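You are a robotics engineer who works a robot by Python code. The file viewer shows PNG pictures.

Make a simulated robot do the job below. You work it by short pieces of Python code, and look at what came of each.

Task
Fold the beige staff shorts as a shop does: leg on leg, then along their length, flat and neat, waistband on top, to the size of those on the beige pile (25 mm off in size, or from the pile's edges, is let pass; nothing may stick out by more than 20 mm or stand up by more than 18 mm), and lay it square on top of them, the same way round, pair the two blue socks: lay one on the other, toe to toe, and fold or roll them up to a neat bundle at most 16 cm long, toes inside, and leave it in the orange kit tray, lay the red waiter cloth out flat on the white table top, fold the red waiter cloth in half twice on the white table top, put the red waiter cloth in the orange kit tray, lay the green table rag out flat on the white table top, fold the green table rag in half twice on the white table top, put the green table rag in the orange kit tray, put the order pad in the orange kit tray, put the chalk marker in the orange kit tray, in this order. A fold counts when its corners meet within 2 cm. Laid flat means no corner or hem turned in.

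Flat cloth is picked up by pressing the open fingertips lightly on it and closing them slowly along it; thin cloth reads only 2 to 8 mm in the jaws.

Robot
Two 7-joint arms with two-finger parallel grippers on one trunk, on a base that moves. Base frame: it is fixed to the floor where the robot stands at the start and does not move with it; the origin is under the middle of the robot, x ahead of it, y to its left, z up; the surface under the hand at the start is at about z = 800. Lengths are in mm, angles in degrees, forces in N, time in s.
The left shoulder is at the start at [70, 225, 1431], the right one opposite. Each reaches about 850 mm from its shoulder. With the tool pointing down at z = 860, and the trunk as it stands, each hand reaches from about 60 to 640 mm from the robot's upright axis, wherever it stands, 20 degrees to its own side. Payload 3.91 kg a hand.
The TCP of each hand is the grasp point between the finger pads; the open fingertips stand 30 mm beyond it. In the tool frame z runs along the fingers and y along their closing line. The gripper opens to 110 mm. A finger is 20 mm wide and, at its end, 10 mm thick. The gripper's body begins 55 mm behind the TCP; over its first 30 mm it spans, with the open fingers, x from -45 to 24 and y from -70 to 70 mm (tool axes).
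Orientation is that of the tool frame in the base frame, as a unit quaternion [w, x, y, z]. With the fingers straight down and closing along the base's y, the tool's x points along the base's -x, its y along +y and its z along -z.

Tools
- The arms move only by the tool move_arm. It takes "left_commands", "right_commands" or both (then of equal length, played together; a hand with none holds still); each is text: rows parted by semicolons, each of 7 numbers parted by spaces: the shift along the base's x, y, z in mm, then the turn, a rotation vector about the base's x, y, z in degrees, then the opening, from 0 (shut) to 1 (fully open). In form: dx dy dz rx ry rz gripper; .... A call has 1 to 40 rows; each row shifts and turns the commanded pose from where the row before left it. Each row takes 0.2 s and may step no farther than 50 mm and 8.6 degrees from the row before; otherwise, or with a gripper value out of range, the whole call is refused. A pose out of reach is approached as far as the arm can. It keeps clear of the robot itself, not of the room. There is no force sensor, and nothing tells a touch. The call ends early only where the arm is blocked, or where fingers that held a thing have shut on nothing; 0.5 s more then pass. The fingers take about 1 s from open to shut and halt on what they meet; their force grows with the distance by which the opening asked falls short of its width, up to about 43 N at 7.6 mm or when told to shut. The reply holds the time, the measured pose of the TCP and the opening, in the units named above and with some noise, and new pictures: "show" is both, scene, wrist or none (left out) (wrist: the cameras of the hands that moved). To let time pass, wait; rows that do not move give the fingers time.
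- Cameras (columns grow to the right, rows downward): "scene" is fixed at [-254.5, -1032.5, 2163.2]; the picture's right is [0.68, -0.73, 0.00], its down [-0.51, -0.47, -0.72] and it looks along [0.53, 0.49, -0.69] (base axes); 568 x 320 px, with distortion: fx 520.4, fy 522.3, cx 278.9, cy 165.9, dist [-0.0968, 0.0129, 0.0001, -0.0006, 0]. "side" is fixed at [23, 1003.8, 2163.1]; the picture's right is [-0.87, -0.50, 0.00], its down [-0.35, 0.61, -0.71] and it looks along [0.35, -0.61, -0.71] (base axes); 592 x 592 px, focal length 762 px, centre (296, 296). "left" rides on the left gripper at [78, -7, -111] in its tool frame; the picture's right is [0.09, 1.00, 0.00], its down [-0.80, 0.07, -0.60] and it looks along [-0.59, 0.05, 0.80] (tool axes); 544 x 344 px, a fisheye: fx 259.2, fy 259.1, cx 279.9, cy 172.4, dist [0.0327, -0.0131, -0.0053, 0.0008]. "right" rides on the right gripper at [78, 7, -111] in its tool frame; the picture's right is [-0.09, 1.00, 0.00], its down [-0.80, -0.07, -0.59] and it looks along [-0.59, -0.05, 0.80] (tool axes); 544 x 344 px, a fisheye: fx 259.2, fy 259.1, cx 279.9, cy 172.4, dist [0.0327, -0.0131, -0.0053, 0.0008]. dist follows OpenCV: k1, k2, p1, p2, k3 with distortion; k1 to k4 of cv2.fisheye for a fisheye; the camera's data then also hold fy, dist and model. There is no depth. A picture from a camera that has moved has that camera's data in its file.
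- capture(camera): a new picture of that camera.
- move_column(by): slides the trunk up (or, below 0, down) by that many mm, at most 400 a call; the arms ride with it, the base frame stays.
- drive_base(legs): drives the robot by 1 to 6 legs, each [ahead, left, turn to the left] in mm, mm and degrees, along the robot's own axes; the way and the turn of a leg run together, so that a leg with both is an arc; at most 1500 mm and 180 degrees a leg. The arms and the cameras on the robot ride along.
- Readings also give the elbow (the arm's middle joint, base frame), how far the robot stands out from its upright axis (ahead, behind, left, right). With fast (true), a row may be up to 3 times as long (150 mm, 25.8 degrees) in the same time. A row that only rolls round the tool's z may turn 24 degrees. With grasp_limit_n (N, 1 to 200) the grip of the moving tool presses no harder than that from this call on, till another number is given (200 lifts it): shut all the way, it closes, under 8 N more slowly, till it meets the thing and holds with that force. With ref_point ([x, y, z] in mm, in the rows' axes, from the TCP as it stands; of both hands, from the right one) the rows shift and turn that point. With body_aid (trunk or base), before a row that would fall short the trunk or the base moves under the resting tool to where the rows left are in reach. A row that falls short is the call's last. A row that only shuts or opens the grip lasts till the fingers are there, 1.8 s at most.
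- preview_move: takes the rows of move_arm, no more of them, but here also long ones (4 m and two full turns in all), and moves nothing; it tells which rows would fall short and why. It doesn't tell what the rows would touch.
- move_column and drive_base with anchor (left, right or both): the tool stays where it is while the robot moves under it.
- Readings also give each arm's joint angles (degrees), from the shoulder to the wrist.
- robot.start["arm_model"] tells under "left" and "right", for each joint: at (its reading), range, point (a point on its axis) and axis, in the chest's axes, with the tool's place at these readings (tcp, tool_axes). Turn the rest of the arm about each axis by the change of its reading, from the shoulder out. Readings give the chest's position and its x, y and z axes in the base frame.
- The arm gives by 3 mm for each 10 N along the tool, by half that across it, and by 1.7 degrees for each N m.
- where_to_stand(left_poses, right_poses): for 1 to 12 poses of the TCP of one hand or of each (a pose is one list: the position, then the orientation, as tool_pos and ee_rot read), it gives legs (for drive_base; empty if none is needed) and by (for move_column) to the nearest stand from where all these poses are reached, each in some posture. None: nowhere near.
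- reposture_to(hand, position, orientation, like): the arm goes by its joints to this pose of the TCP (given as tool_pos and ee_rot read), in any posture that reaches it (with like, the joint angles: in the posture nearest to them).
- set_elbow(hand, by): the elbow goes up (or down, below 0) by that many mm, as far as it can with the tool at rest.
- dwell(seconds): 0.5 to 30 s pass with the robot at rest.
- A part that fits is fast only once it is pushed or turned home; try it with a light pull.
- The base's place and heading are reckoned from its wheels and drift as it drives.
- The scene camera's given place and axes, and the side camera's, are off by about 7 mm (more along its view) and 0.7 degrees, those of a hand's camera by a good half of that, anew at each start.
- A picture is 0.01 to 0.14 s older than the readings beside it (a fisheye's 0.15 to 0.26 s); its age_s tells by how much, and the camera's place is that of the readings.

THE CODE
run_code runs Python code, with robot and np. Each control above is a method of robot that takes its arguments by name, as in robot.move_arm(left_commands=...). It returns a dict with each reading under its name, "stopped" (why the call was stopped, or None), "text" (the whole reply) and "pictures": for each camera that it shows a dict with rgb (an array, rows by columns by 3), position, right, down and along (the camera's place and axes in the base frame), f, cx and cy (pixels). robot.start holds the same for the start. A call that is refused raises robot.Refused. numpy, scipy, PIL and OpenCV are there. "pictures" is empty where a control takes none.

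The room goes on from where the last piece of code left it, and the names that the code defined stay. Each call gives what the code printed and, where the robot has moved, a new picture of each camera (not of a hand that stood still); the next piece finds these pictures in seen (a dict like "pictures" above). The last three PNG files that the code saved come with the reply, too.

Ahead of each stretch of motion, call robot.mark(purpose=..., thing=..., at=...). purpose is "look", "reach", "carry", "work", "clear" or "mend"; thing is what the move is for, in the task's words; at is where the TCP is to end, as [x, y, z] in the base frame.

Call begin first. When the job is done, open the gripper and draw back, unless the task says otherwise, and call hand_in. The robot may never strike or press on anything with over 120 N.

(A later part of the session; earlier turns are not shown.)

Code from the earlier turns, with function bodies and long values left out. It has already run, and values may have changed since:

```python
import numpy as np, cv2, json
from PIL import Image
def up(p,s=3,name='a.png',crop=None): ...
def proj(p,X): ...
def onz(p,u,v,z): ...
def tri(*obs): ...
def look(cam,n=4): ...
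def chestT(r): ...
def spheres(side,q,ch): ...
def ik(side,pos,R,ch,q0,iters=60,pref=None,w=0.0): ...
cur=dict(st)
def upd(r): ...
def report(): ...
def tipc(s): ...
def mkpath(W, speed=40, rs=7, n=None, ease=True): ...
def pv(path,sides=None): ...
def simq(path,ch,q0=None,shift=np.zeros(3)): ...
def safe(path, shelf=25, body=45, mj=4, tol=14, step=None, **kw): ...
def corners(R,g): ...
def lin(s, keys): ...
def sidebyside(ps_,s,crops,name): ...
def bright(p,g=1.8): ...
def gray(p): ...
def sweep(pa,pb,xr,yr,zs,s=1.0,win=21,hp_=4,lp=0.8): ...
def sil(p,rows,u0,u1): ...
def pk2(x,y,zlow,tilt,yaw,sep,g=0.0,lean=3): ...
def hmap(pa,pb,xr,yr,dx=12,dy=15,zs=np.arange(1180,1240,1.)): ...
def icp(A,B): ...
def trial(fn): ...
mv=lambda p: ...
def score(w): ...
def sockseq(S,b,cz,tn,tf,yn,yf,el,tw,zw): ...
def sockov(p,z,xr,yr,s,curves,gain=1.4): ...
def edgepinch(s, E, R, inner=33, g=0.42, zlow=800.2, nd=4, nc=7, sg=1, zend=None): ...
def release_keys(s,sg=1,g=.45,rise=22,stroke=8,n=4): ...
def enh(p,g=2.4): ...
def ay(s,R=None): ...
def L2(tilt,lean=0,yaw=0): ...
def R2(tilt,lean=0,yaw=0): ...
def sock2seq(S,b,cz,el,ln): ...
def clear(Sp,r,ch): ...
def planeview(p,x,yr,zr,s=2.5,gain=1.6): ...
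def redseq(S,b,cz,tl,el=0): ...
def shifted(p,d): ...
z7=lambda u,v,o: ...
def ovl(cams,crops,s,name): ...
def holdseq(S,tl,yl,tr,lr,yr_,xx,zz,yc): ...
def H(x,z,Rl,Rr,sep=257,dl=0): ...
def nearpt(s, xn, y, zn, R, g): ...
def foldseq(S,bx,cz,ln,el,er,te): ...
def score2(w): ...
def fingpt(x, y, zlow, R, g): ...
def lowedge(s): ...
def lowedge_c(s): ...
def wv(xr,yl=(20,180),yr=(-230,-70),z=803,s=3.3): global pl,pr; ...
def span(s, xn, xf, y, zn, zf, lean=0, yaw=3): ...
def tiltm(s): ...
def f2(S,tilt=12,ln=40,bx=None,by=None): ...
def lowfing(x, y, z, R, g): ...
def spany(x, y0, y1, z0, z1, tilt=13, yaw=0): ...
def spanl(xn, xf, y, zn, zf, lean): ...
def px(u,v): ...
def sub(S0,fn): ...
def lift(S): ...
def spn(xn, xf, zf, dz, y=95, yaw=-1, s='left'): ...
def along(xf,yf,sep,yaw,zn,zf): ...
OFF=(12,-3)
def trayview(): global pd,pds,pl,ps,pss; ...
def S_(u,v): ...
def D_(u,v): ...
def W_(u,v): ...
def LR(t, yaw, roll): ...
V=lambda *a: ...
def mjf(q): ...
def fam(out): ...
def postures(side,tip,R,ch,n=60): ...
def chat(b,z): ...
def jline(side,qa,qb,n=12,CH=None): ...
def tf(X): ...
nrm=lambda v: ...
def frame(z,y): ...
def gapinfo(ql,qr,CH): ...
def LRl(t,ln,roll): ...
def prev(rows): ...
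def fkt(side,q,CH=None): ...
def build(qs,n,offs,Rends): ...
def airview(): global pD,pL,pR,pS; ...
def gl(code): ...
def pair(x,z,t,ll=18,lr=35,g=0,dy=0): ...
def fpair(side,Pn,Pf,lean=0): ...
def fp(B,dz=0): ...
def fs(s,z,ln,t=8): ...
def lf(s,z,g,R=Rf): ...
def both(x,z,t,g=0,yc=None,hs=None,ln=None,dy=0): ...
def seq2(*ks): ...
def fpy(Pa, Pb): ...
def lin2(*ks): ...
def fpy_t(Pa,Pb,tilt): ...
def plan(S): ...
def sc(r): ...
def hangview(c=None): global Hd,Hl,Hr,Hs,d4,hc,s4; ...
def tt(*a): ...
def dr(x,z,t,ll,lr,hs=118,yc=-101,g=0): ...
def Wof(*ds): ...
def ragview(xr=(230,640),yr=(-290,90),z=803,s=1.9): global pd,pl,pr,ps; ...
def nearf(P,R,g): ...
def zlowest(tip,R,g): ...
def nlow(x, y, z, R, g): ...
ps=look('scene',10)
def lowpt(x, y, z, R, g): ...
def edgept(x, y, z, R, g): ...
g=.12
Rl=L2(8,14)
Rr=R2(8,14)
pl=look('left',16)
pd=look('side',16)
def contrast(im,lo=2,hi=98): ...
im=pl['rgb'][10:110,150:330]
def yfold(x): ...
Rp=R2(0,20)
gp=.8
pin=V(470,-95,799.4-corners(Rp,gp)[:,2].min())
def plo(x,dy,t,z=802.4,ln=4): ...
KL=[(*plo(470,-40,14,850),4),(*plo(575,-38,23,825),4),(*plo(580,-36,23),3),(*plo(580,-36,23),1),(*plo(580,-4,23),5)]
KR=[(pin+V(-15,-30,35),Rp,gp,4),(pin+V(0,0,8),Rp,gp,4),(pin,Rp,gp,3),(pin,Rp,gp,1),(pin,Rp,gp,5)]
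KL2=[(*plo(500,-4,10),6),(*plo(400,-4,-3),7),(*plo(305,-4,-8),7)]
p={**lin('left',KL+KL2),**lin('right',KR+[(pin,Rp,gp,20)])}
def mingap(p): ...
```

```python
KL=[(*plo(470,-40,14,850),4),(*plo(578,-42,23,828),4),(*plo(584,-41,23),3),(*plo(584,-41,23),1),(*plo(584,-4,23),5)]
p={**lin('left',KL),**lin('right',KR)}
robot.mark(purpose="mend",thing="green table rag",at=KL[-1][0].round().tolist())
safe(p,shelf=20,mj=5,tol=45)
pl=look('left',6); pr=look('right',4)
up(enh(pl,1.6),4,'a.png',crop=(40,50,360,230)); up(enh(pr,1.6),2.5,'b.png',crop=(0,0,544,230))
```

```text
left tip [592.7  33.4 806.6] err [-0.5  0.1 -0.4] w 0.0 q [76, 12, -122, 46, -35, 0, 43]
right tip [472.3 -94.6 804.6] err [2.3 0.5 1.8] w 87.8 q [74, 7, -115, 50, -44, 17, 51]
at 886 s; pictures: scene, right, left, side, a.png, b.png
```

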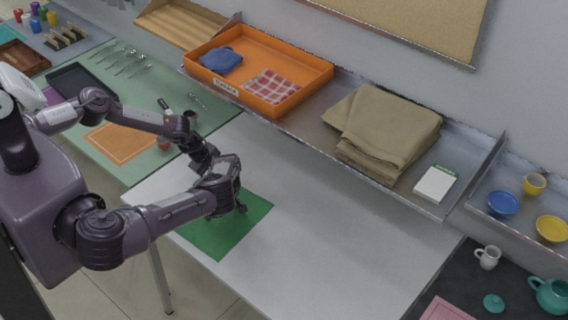

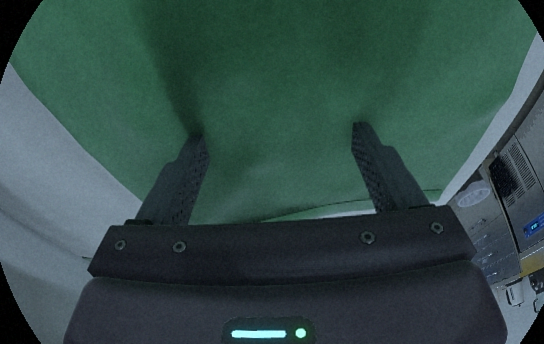

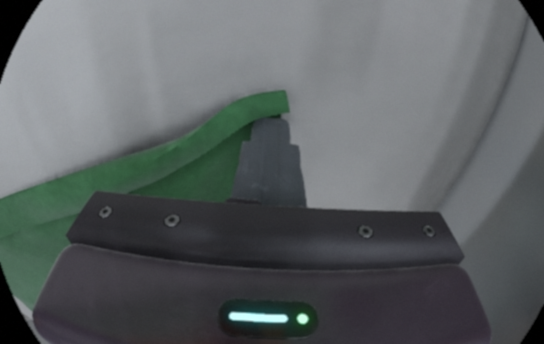

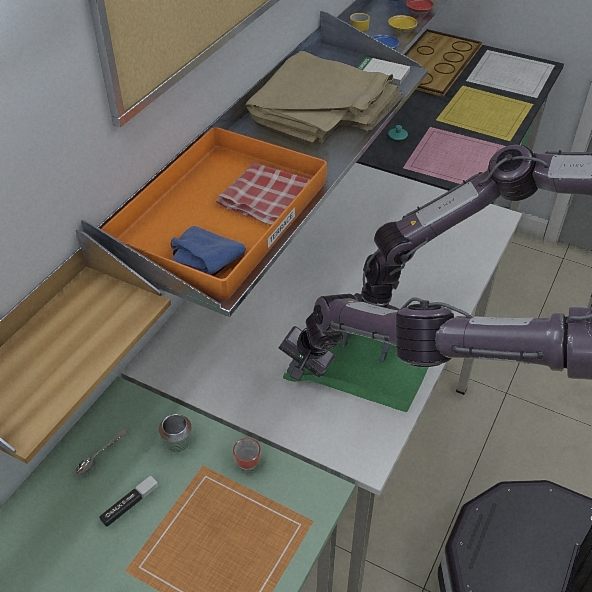

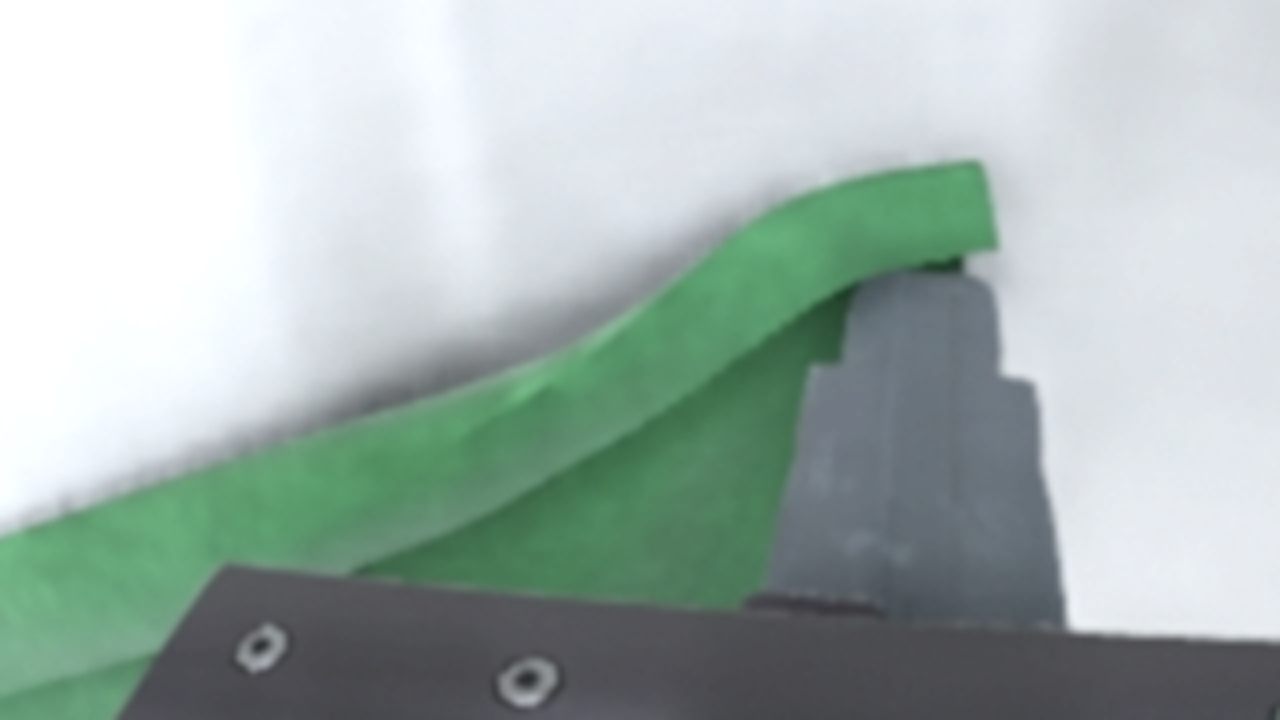

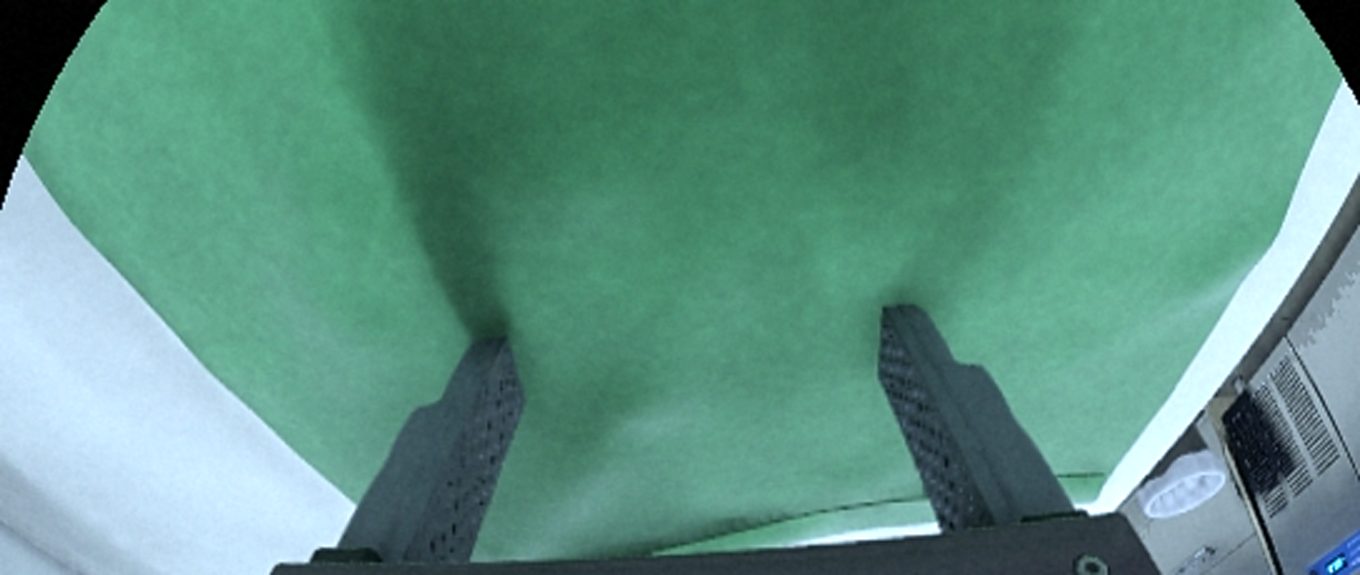

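```python
for uv in [(980,162),(800,195),(650,300),(450,385),(250,450),(0,540)]:
    print(onz(pl,40+uv[0]/4,50+uv[1]/4,803).round(0))
for z in (810,820,828): print(z,onz(pl,40+997/4,50+248/4,z).round(0))
pd=look('side',10); up(enh(pd,1.6),9,'d.png',crop=(275,345,415,420))
```

```text
[600.  57. 803.]
[574.  54. 803.]
[553.  42. 803.]
[525.  34. 803.]
[495.  31. 803.]
[450.  26. 803.]
810 [600.  47. 810.]
820 [595.  52. 820.]
828 [591.  57. 828.]
at 886 s; pictures: d.png
```

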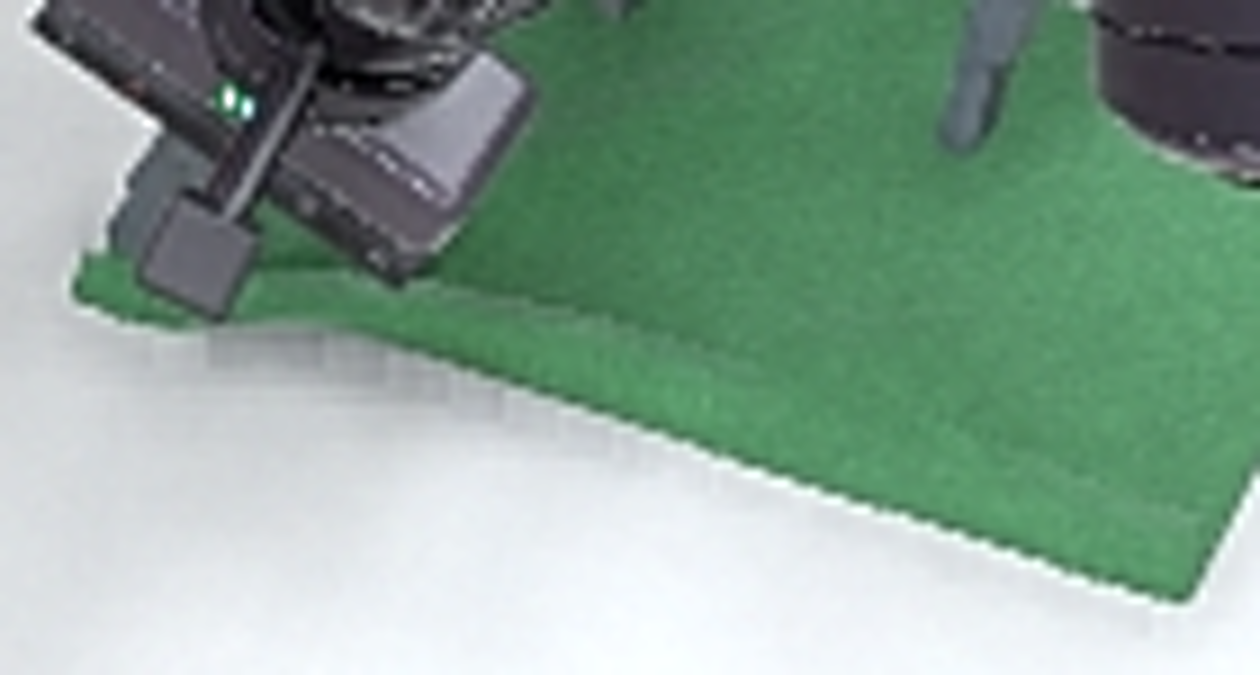

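```python
def plo2(x,dy,t,z=802.4,ln=2,roll=35):
    R=LRl(t,ln,roll); return V(x,yfold(x)+dy,z-corners(R,0)[:,2].min()),R,0
KL=[(*plo2(585,12,22),5),(*plo2(530,12,12),6),(*plo2(465,12,2),7)]
p=lin('left',KL)
pp={**p,**lin('right',[(None,None,None,18)])}
print(simq(p,chestT(cur)),pv(p),min(mingap(pp)))
robot.mark(purpose="mend",thing="green table rag",at=KL[-1][0].round().tolist())
safe(p,shelf=20,mj=5,tol=45)
pl=look('left',6); pd=look('side',10)
up(enh(pl,1.6),2.6,'a.png',crop=(20,0,520,230)); up(enh(pd,1.6),9,'d.png',crop=(270,345,420,425))
```

```text
{'left': ([91, 55, 278, 99], 11, 0, [85, 13, -134, 63, -44, 14, 23])} every row is in reach 55
left tip [464.2  38.1 803.6] err [-0.8  0.1  0.7] w 0.0 q [80, 18, -120, 63, -53, 6, 15]
at 890 s; pictures: scene, left, side, a.png, d.png
```

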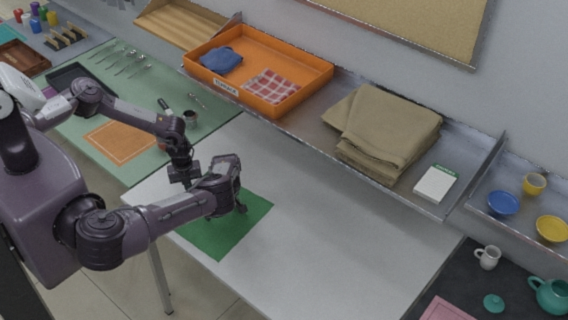

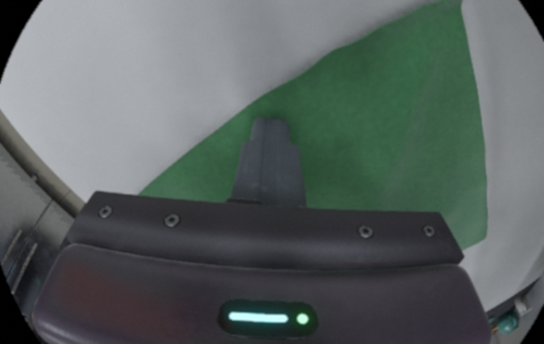

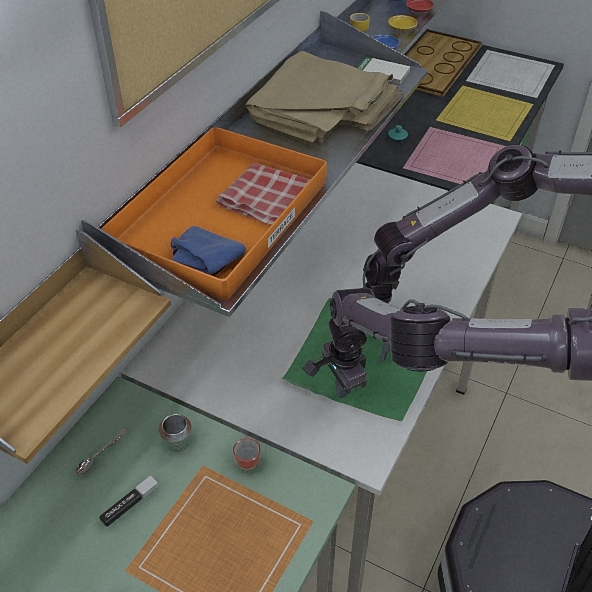

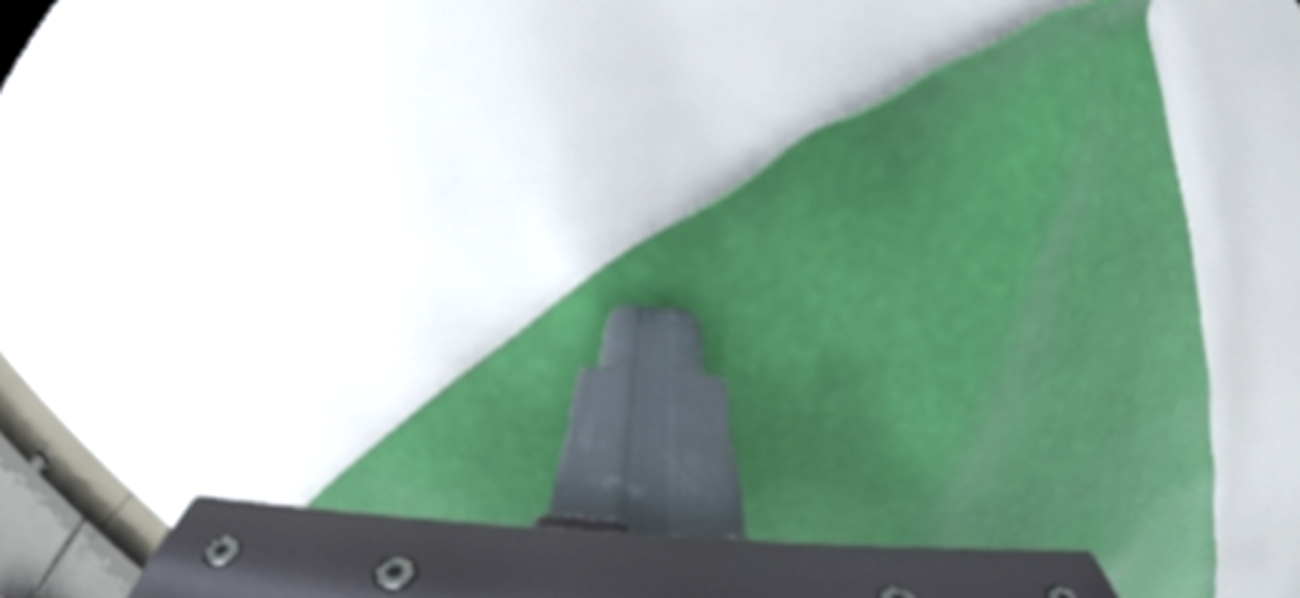

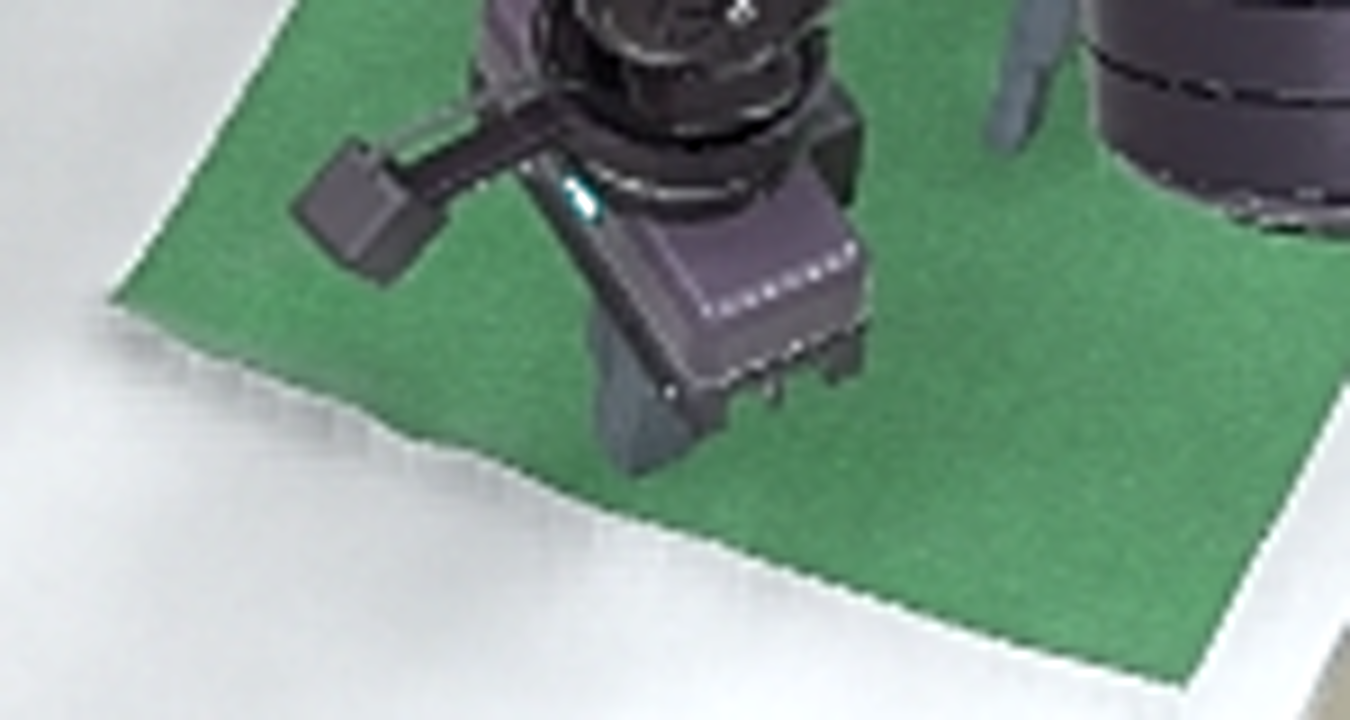

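```python
g=.12; Rl=L2(8,14); Rr=R2(8,14)
p=mkpath({'left':[(tipc('left')+V(-8,0,28),LRl(3,5,25),0.03),lowpt(369,12,862,Rl,g)],'right':[(tipc('right')+V(-5,-8,30),Rp,.75),lowpt(379,-209,862,Rr,g)]},28,6)
print(len(p['left'][0]),simq(p,chestT(cur)),pv(p))
robot.mark(purpose="clear",thing="green table rag",at=[374,-100,865])
safe(p,shelf=20,mj=3,tol=45); report()
ragview(xr=(250,660),yr=(-290,100))
pl=look('left',10); pr=look('right',10)
Image.fromarray(np.vstack([cv2.resize(contrast(q['rgb'][0:215,40:530]),None,fx=2.6,fy=2.6,interpolation=cv2.INTER_CUBIC) for q in (pl,pr)])).save('a.png')
```

```text
8 {'left': ([111, 84, 372, 99], 27, 0, [79, 40, -107, 97, -50, -10, 52]), 'right': ([107, 84, 350, 99], 30, 0, [85, 36, -116, 96, -45, -6, 56])} every row is in reach
left tip [385.    3.  866.8] err [-0.1  0.7  0.1] w 14.1 q [79, 40, -108, 98, -50, -10, 53]
right tip [ 396.2 -199.4  867.3] err [ 1.1 -0.   0.7] w 12.8 q [87, 36, -118, 97, -44, -6, 58]
left shelf,table,wall,body [200, 99, 455, 99] elbow [212.0, 303.0, 1267.0]
right shelf,table,wall,body [191, 99, 443, 99] elbow [231.0, -487.0, 1295.0]
arms 158
at 893 s; pictures: scene, right, left, side, b.png, d.png, a.png
```

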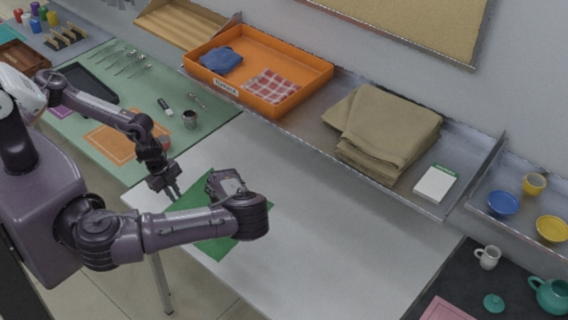

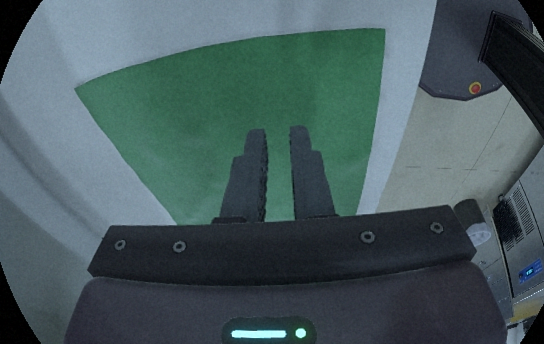

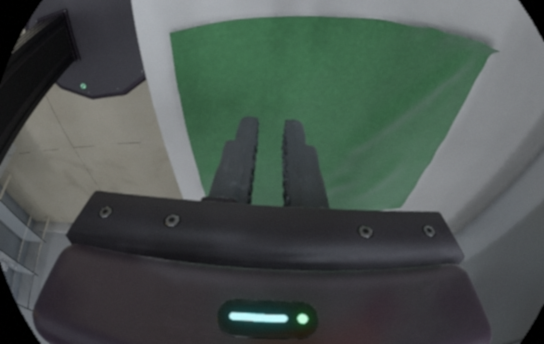

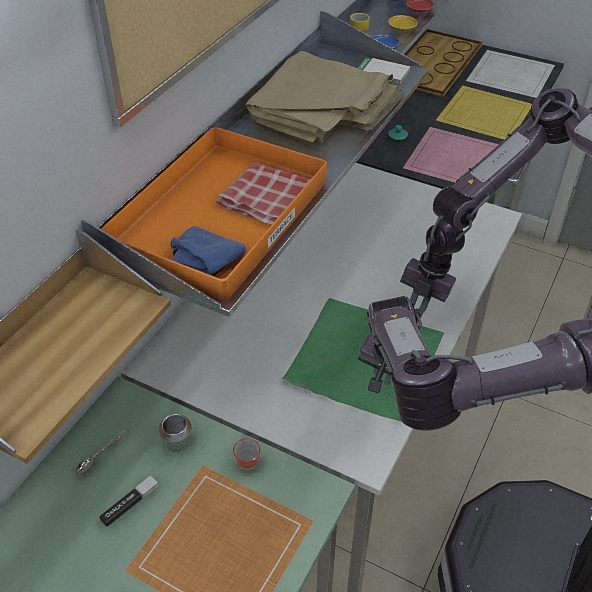

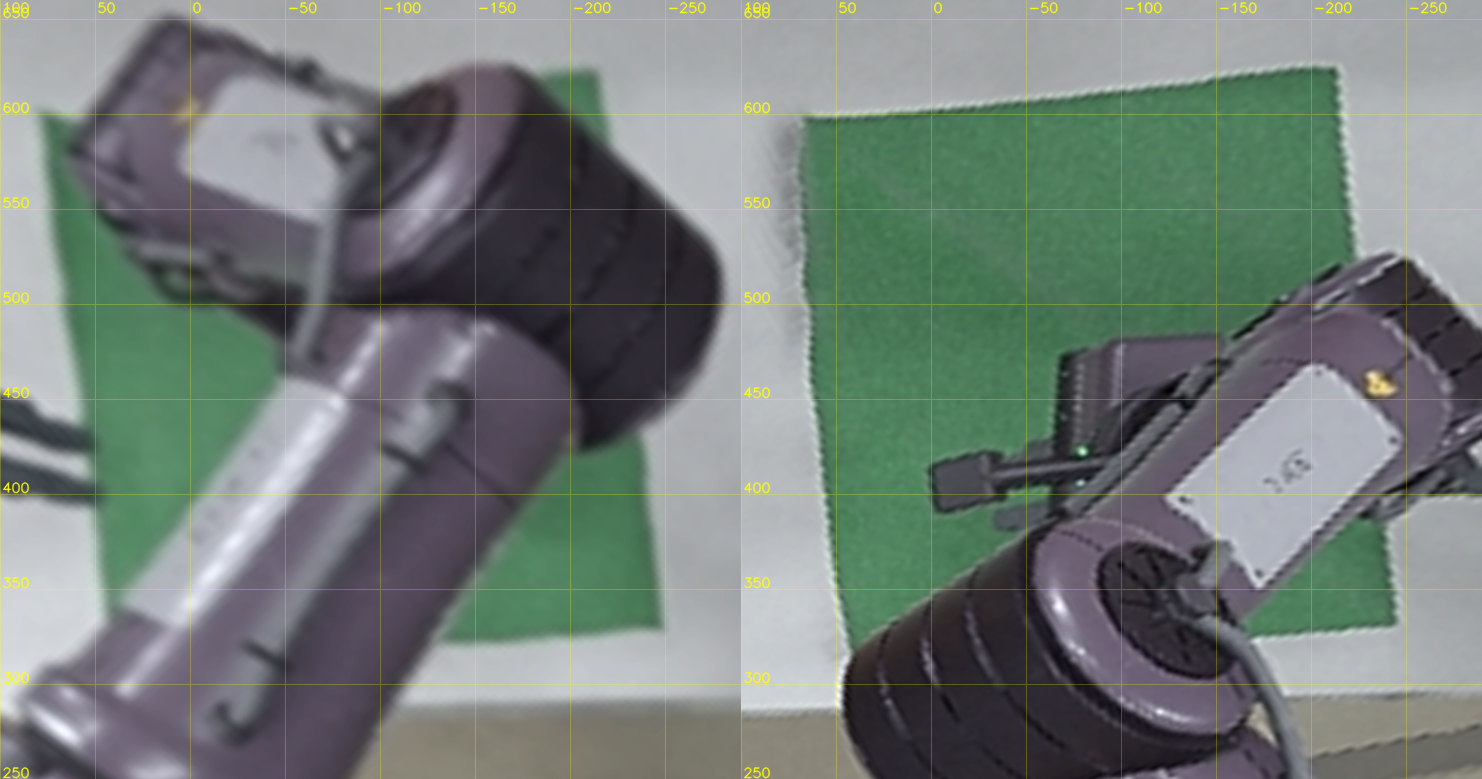

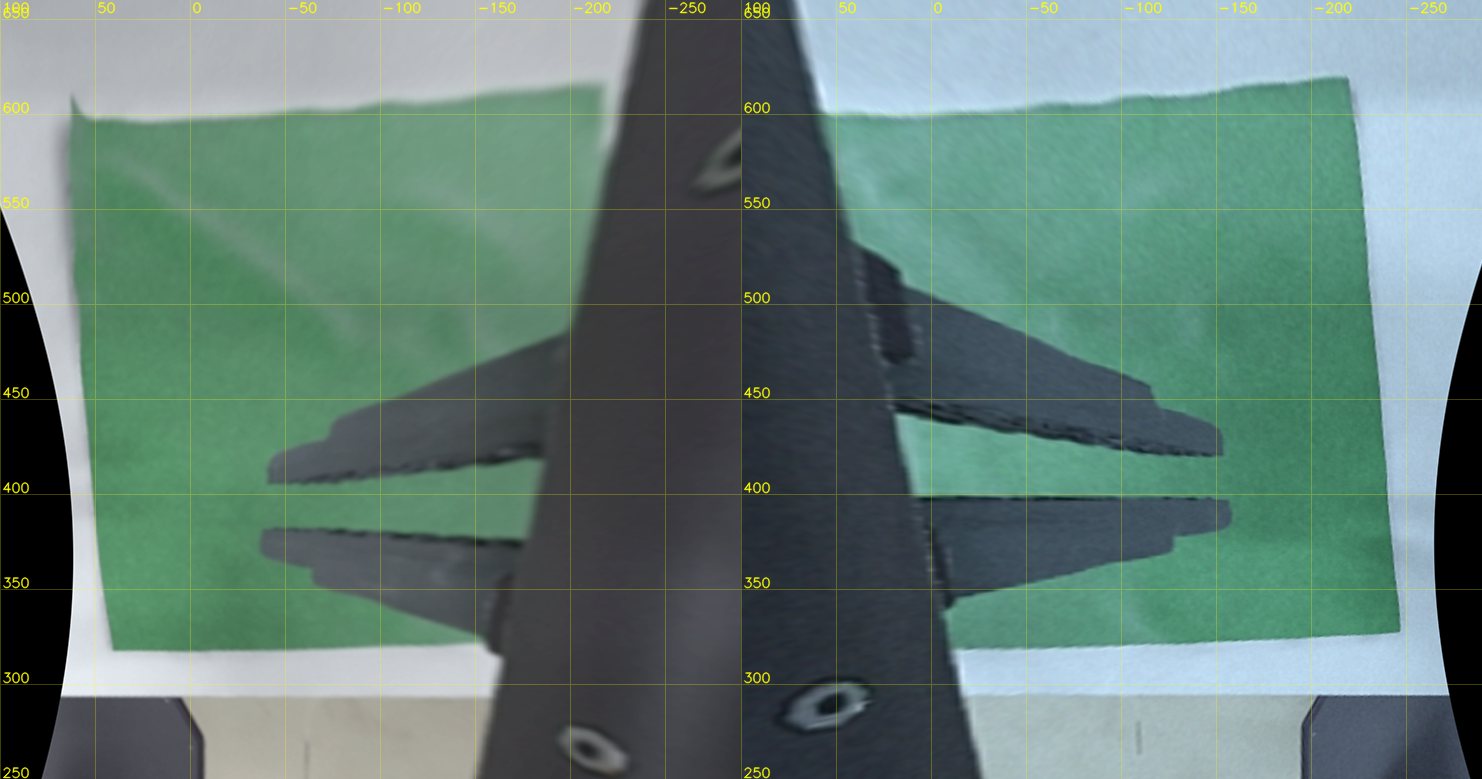

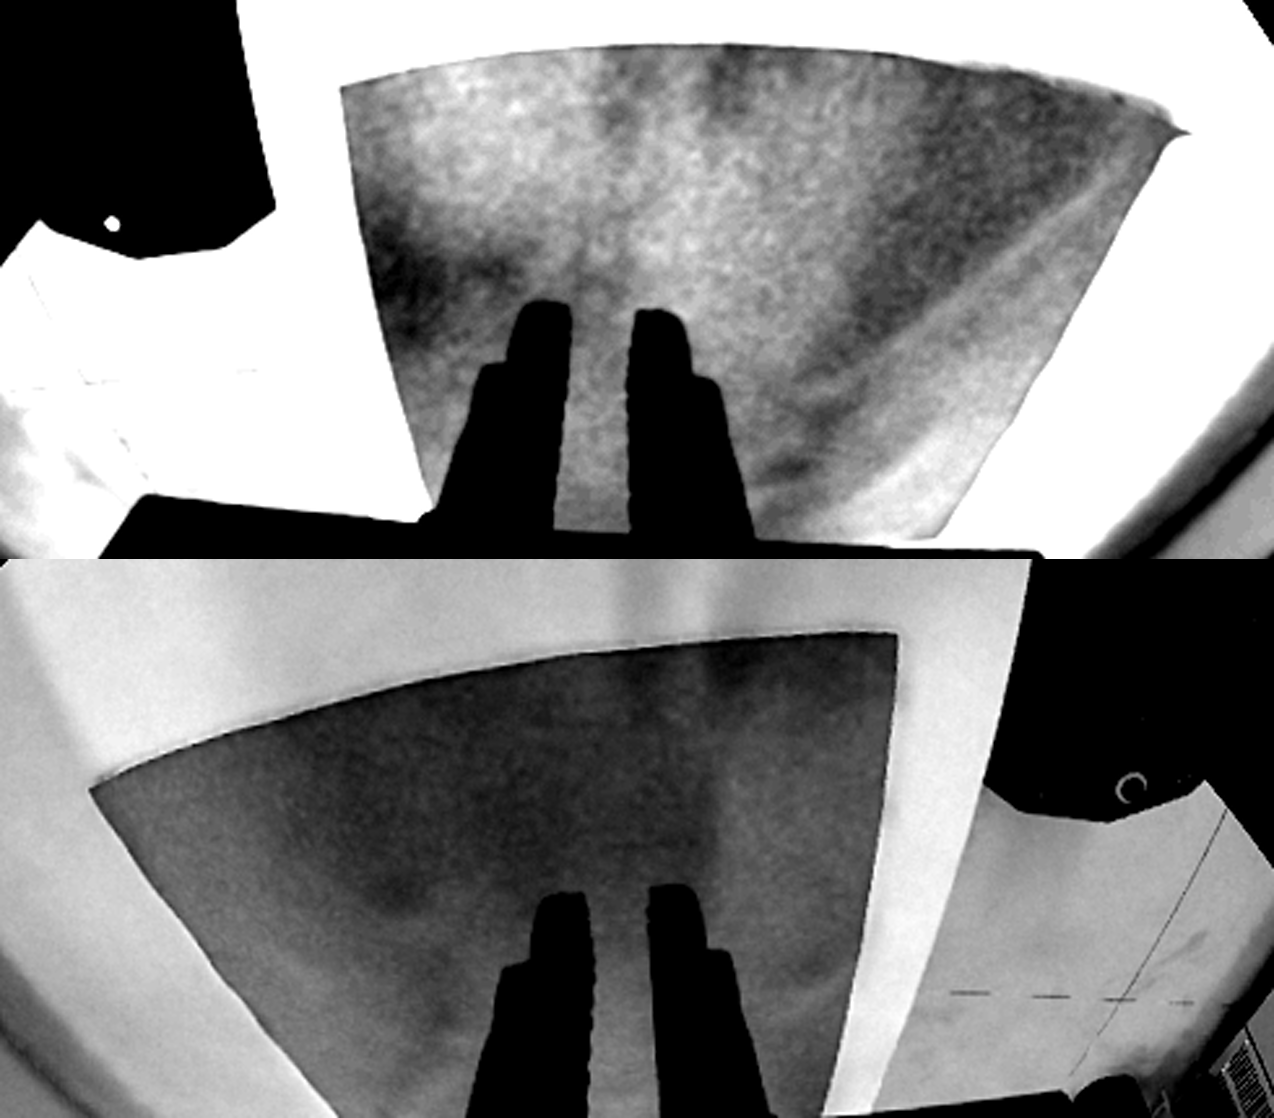

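```python
upd(robot.dwell(seconds=1.5)); 
g=.12
def LP(x,y,z): return lowpt(x,y,z,Rl,g)
def RP(x,y,z): return lowpt(x,y,z,Rr,g)
K={'left':[(*LP(368,9,812),3),(*LP(368,9,800),2),(*LP(368,9,800),1),(*LP(358,9,800),2),(*LP(319,8,800),4),(*LP(314,8,800),2),(*LP(314,8,800),1),(*LP(312,8,825),2)],
   'right':[(*RP(376,-210,812),3),(*RP(376,-210,799.7),2),(*RP(376,-210,799.7),1),(*RP(365,-210,799.7),2),(*RP(320,-210.7,799.7),4),(*RP(314.3,-210.7,799.7),2),(*RP(314.3,-210.7,799.7),1),(*RP(312,-210.7,825),2)]}
p={**lin('left',K['left']),**lin('right',K['right'])}
print(simq(p,chestT(cur)),pv(p))
robot.mark(purpose="work",thing="green table rag",at=[330,-101,805])
safe(p,shelf=20,mj=3,tol=45)
YC=-101.5; HS=125; YW=22
W=Wof(both(280,858,35,.4,dy=0),both(240,822,68,.62,dy=18))
p=mkpath(W,30,7.5); print(len(p['left'][0]),simq(p,chestT(cur)),pv(p))
ragview(xr=(220,620),yr=(-290,100))
```

```text
{'left': ([199, 71, 451, 99], 34, 0, [74, 42, -111, 104, -44, -18, 53]), 'right': ([194, 71, 442, 99], 24, 0, [82, 39, -122, 105, -39, -15, 57])} every row is in reach
left tip [328.5  -1.3 829.5] err [ 0.3  0.4 -0.2] w 14.1 q [74, 42, -112, 104, -44, -18, 53]
right tip [ 329.6 -201.7  830.6] err [ 1.5 -0.5  1. ] w 12.8 q [81, 39, -120, 105, -40, -16, 57]
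10 {'left': ([269, 99, 523, 99], 3, 0, [33, 45, -134, 98, 80, -17, -33]), 'right': ([270, 99, 523, 99], 0, 0, [37, 42, -141, 98, 84, -21, -32])} every row is in reach
at 898 s; pictures: scene, right, left, side, b.png, d.png
```

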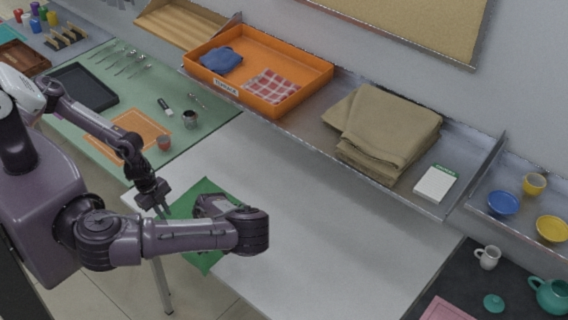

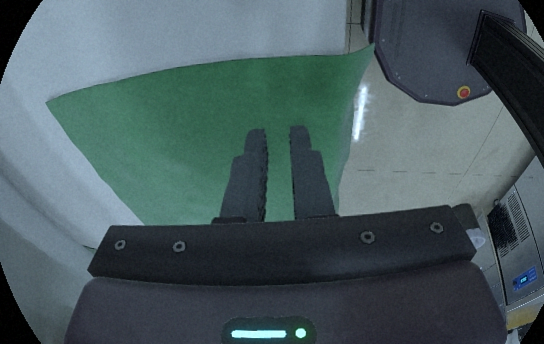

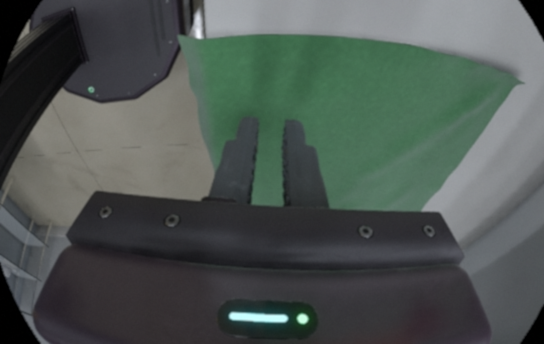

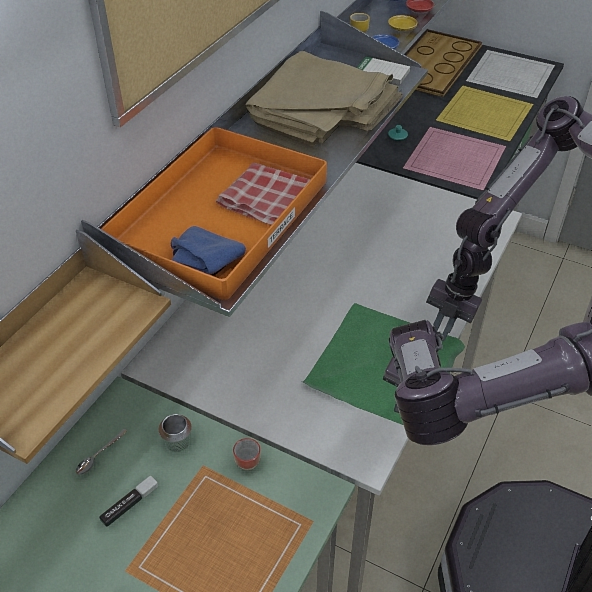

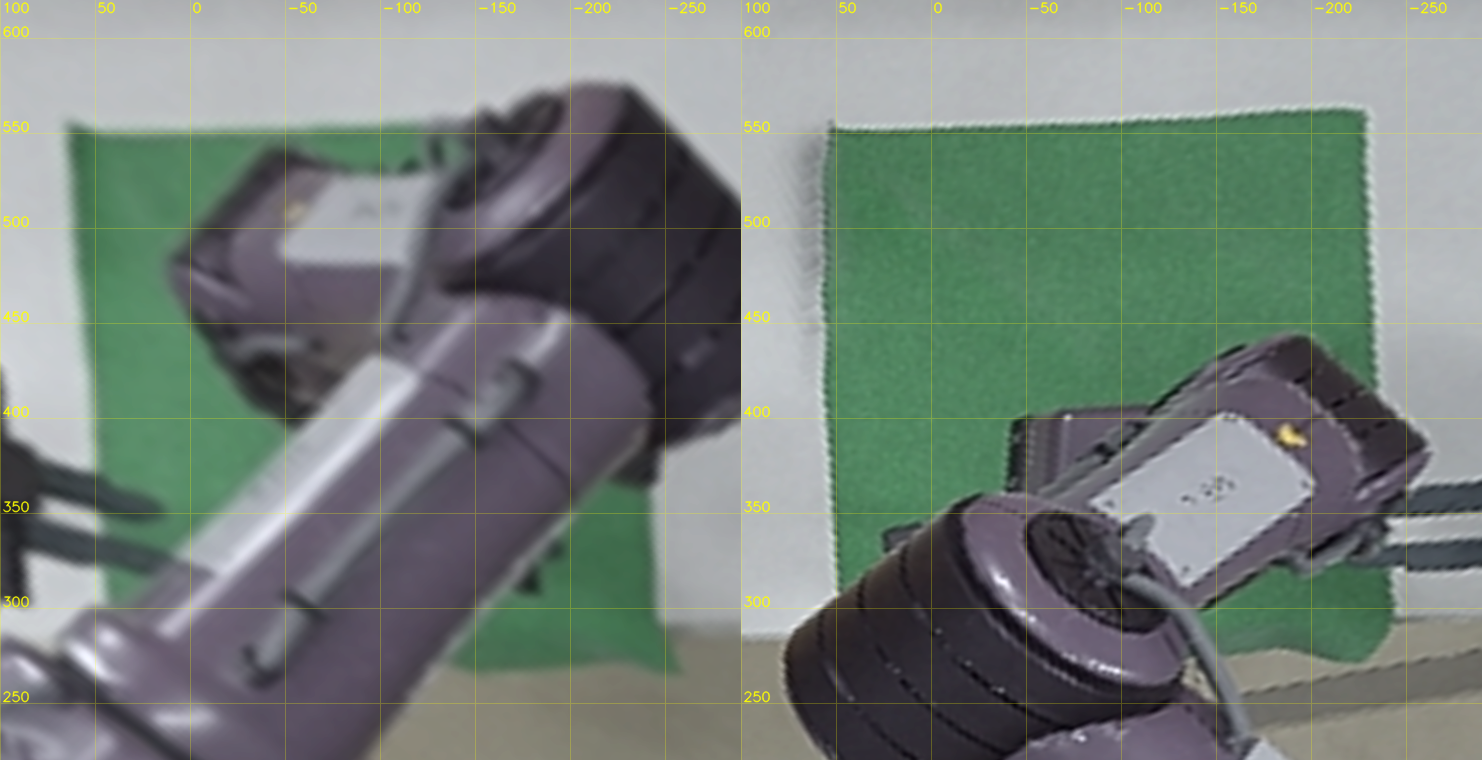

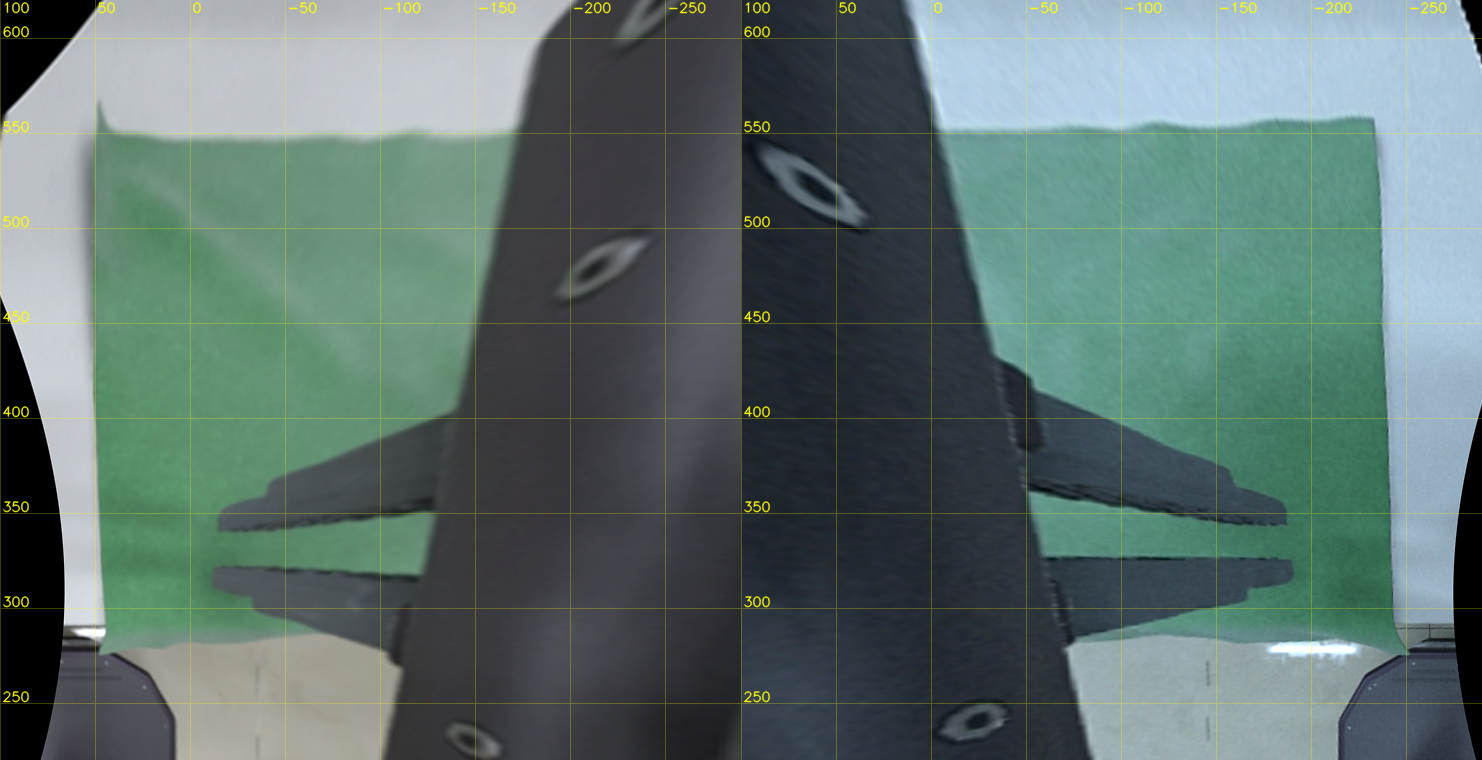

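```python
s5=shifted(ps,OFF)
print('R corner',tri((pr,374,44),(s5,*proj(s5,V(266,-257,803)))))
print('edge',onz(pr,345.5,40,800),onz(pr,349,10,800),onz(pl,194,30,800),onz(pl,192,8,800))
for z in (770,780,790): print(z,onz(pr,374,44,z).round(1),onz(pl,179,36,z).round(1))
sidebyside([enh(pl,1.6),enh(pr,1.6)],7,[(150,0,250,110),(300,0,400,110)],'a.png')
for hs,yw,tl in [(125,22,68),(125,30,66),(125,35,66),(125,25,60),(125,35,58)]:
    HS=hs; YW=yw
    W=Wof(both(280,858,35,.4,dy=0),both(245,815,tl,.62,dy=18),both(297,798,tl,.62))
    p=mkpath(W,30,7.5); print(yw,tl,simq(p,chestT(cur)))
```

```text
R corner (array([ 272.2, -245.5,  785.6]), [1.5, 1.5])
edge [ 291.19893046 -251.03885178  800.        ] [ 290.07801892 -268.61182343  800.        ] [284.66631671  48.99426045 800.        ] [284.4401284   61.81962652 800.        ]
770 [ 268.1 -237.7  770. ] [268.8  34.9 770. ]
780 [ 270.4 -241.7  780. ] [271.2  38.6 780. ]
790 [ 272.7 -245.7  790. ] [273.6  42.3 790. ]
22 68 {'left': ([269, 53, 523, 99], 5, 0, [37, 40, -130, 90, 72, -21, -25]), 'right': ([270, 53, 523, 99], 0, 0, [40, 38, -138, 89, 75, -25, -23])}
30 66 {'left': ([268, 35, 521, 99], 15, 0, [37, 46, -127, 91, 62, -10, -21]), 'right': ([269, 35, 521, 99], 7, 0, [41, 44, -134, 90, 66, -13, -18])}
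35 66 {'left': ([266, 23, 519, 99], 17, 0, [37, 48, -125, 90, 58, -3, -19]), 'right': ([267, 23, 519, 99], 8, 0, [41, 46, -132, 89, 62, -6, -16])}
25 60 {'left': ([268, 48, 522, 99], 13, 0, [41, 47, -129, 97, 59, -20, -20]), 'right': ([269, 48, 522, 99], 4, 0, [46, 44, -137, 97, 63, -23, -17])}
35 58 {'left': ([264, 24, 518, 99], 17, 0, [42, 52, -126, 96, 49, -6, -14]), 'right': ([266, 24, 518, 99], 8, 0, [47, 49, -133, 95, 53, -8, -11])}
at 898 s; pictures: a.png
```

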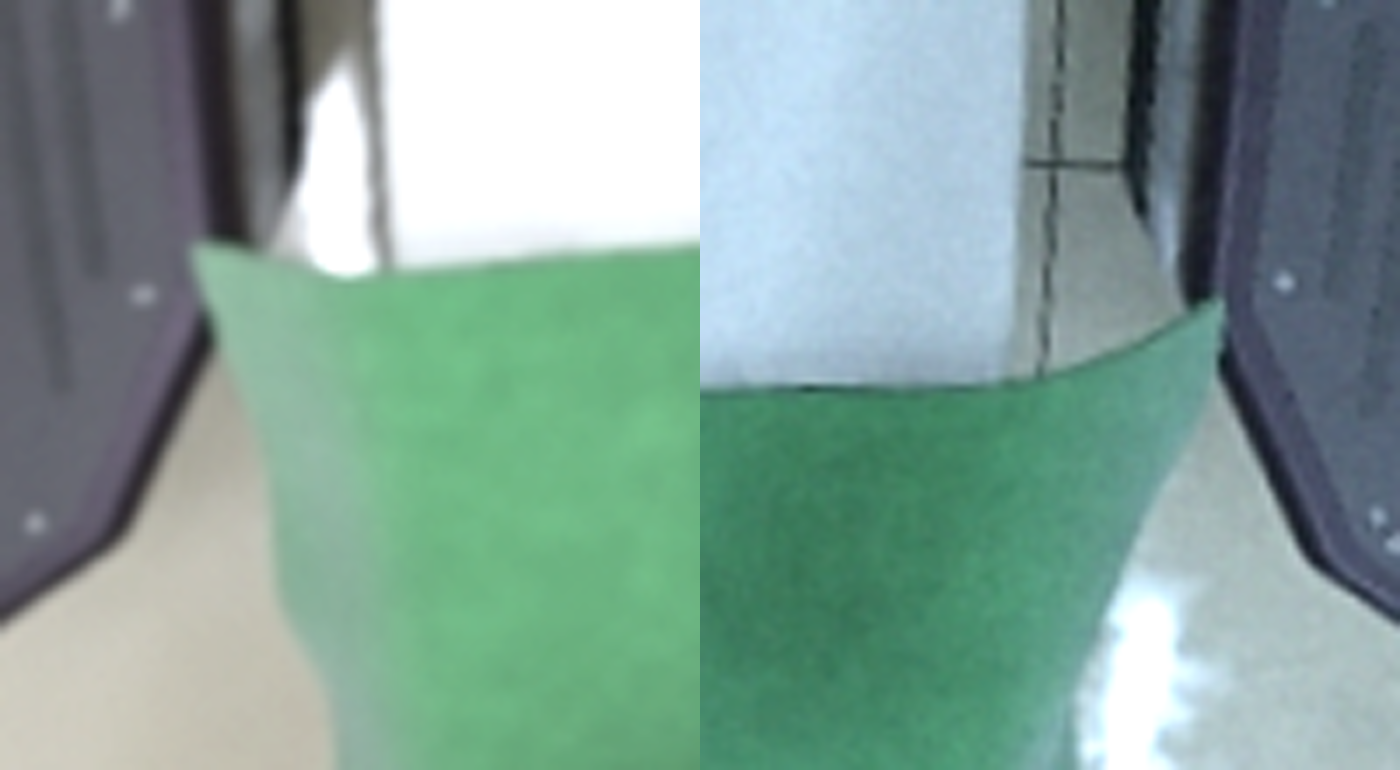

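```python
print(onz(pl,150+390/7,30,800))
def cl(x,z,t,g,yl,yr,ln=28,dy=0,dxr=0):
    Rl_,Rr_=L2(t,ln),R2(t,ln)
    return {'left':(nearf(V(x,yl+dy,z),Rl_,g),Rl_,g),'right':(nearf(V(x+dxr,yr-dy,z),Rr_,g),Rr_,g)}
yl,yr=27,-231.5
W=Wof(cl(268,850,33,.35,yl,yr,24,-8),cl(236,800,56,.55,yl,yr,28,20),cl(244,768,66,.62,yl,yr,28,20),cl(283.8,765,66,.62,yl,yr,dxr=-.8))
p=mkpath(W,[30,28,20,14],7); print(len(p['left'][0]),simq(p,chestT(cur)),pv(p))
for s in p: print(s,[tuple((P+30*R[:,2]-R[:,1]*np.sign(R[0,1])*(55*g_+5)).round()[[0,2]].astype(int).tolist()) for P,R,g_ in zip(*p[s])])
```

```text
[291.11099786  48.59734905 800.        ]
14 {'left': ([267, 38, 521, 99], 12, 0, [38, 45, -129, 91, 64, -13, -21]), 'right': ([268, 39, 521, 99], 4, 0, [42, 42, -136, 90, 68, -16, -18])} every row is in reach
left [(309, 836), (295, 845), (282, 849), (270, 849), (259, 845), (247, 833), (237, 817), (233, 798), (237, 775), (244, 763), (252, 761), (264, 761), (276, 760), (282, 760)]
right [(309, 836), (295, 845), (282, 849), (270, 849), (259, 845), (247, 833), (237, 817), (233, 798), (237, 775), (244, 763), (252, 761), (264, 761), (275, 760), (281, 760)]
at 898 s; pictures: scene, side
```

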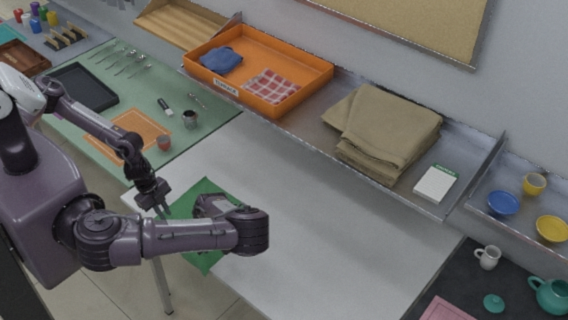

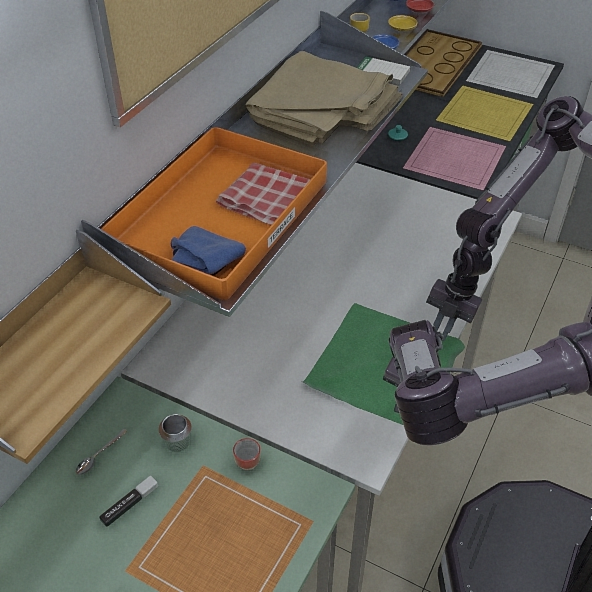

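```python
W=Wof(cl(268,850,33,.35,yl,yr,24,-8),cl(238,800,56,.55,yl,yr,28,20),cl(246,768,66,.62,yl,yr,28,19),cl(283,765,66,.62,yl,yr))
p=mkpath(W,[30,28,20,14],7)
robot.mark(purpose="reach",thing="green table rag",at=[297,-102,796])
safe(p,shelf=20,mj=-3,tol=45); report()
pl=look('left',5); pr=look('right',5)
sidebyside([enh(pl,1.5),enh(pr,1.5)],3.2,[(160,20,390,220),(165,20,395,220)],'a.png')
```

```text
left tip [296.9  27.4 796.1] err [ 0.   0.5 -0.1] w 68.0 q [32, 48, -120, 92, 60, -9, -24]
right tip [ 298.  -231.5  797. ] err [1.1 0.1 1. ] w 67.8 q [30, 49, -117, 93, 59, -8, -25]
left shelf,table,wall,body [421, 42, 630, 99] elbow [80.0, 334.0, 1132.0]
right shelf,table,wall,body [419, 42, 629, 99] elbow [75.0, -541.0, 1133.0]
arms 260
at 902 s; pictures: scene, right, left, side, a.png
```

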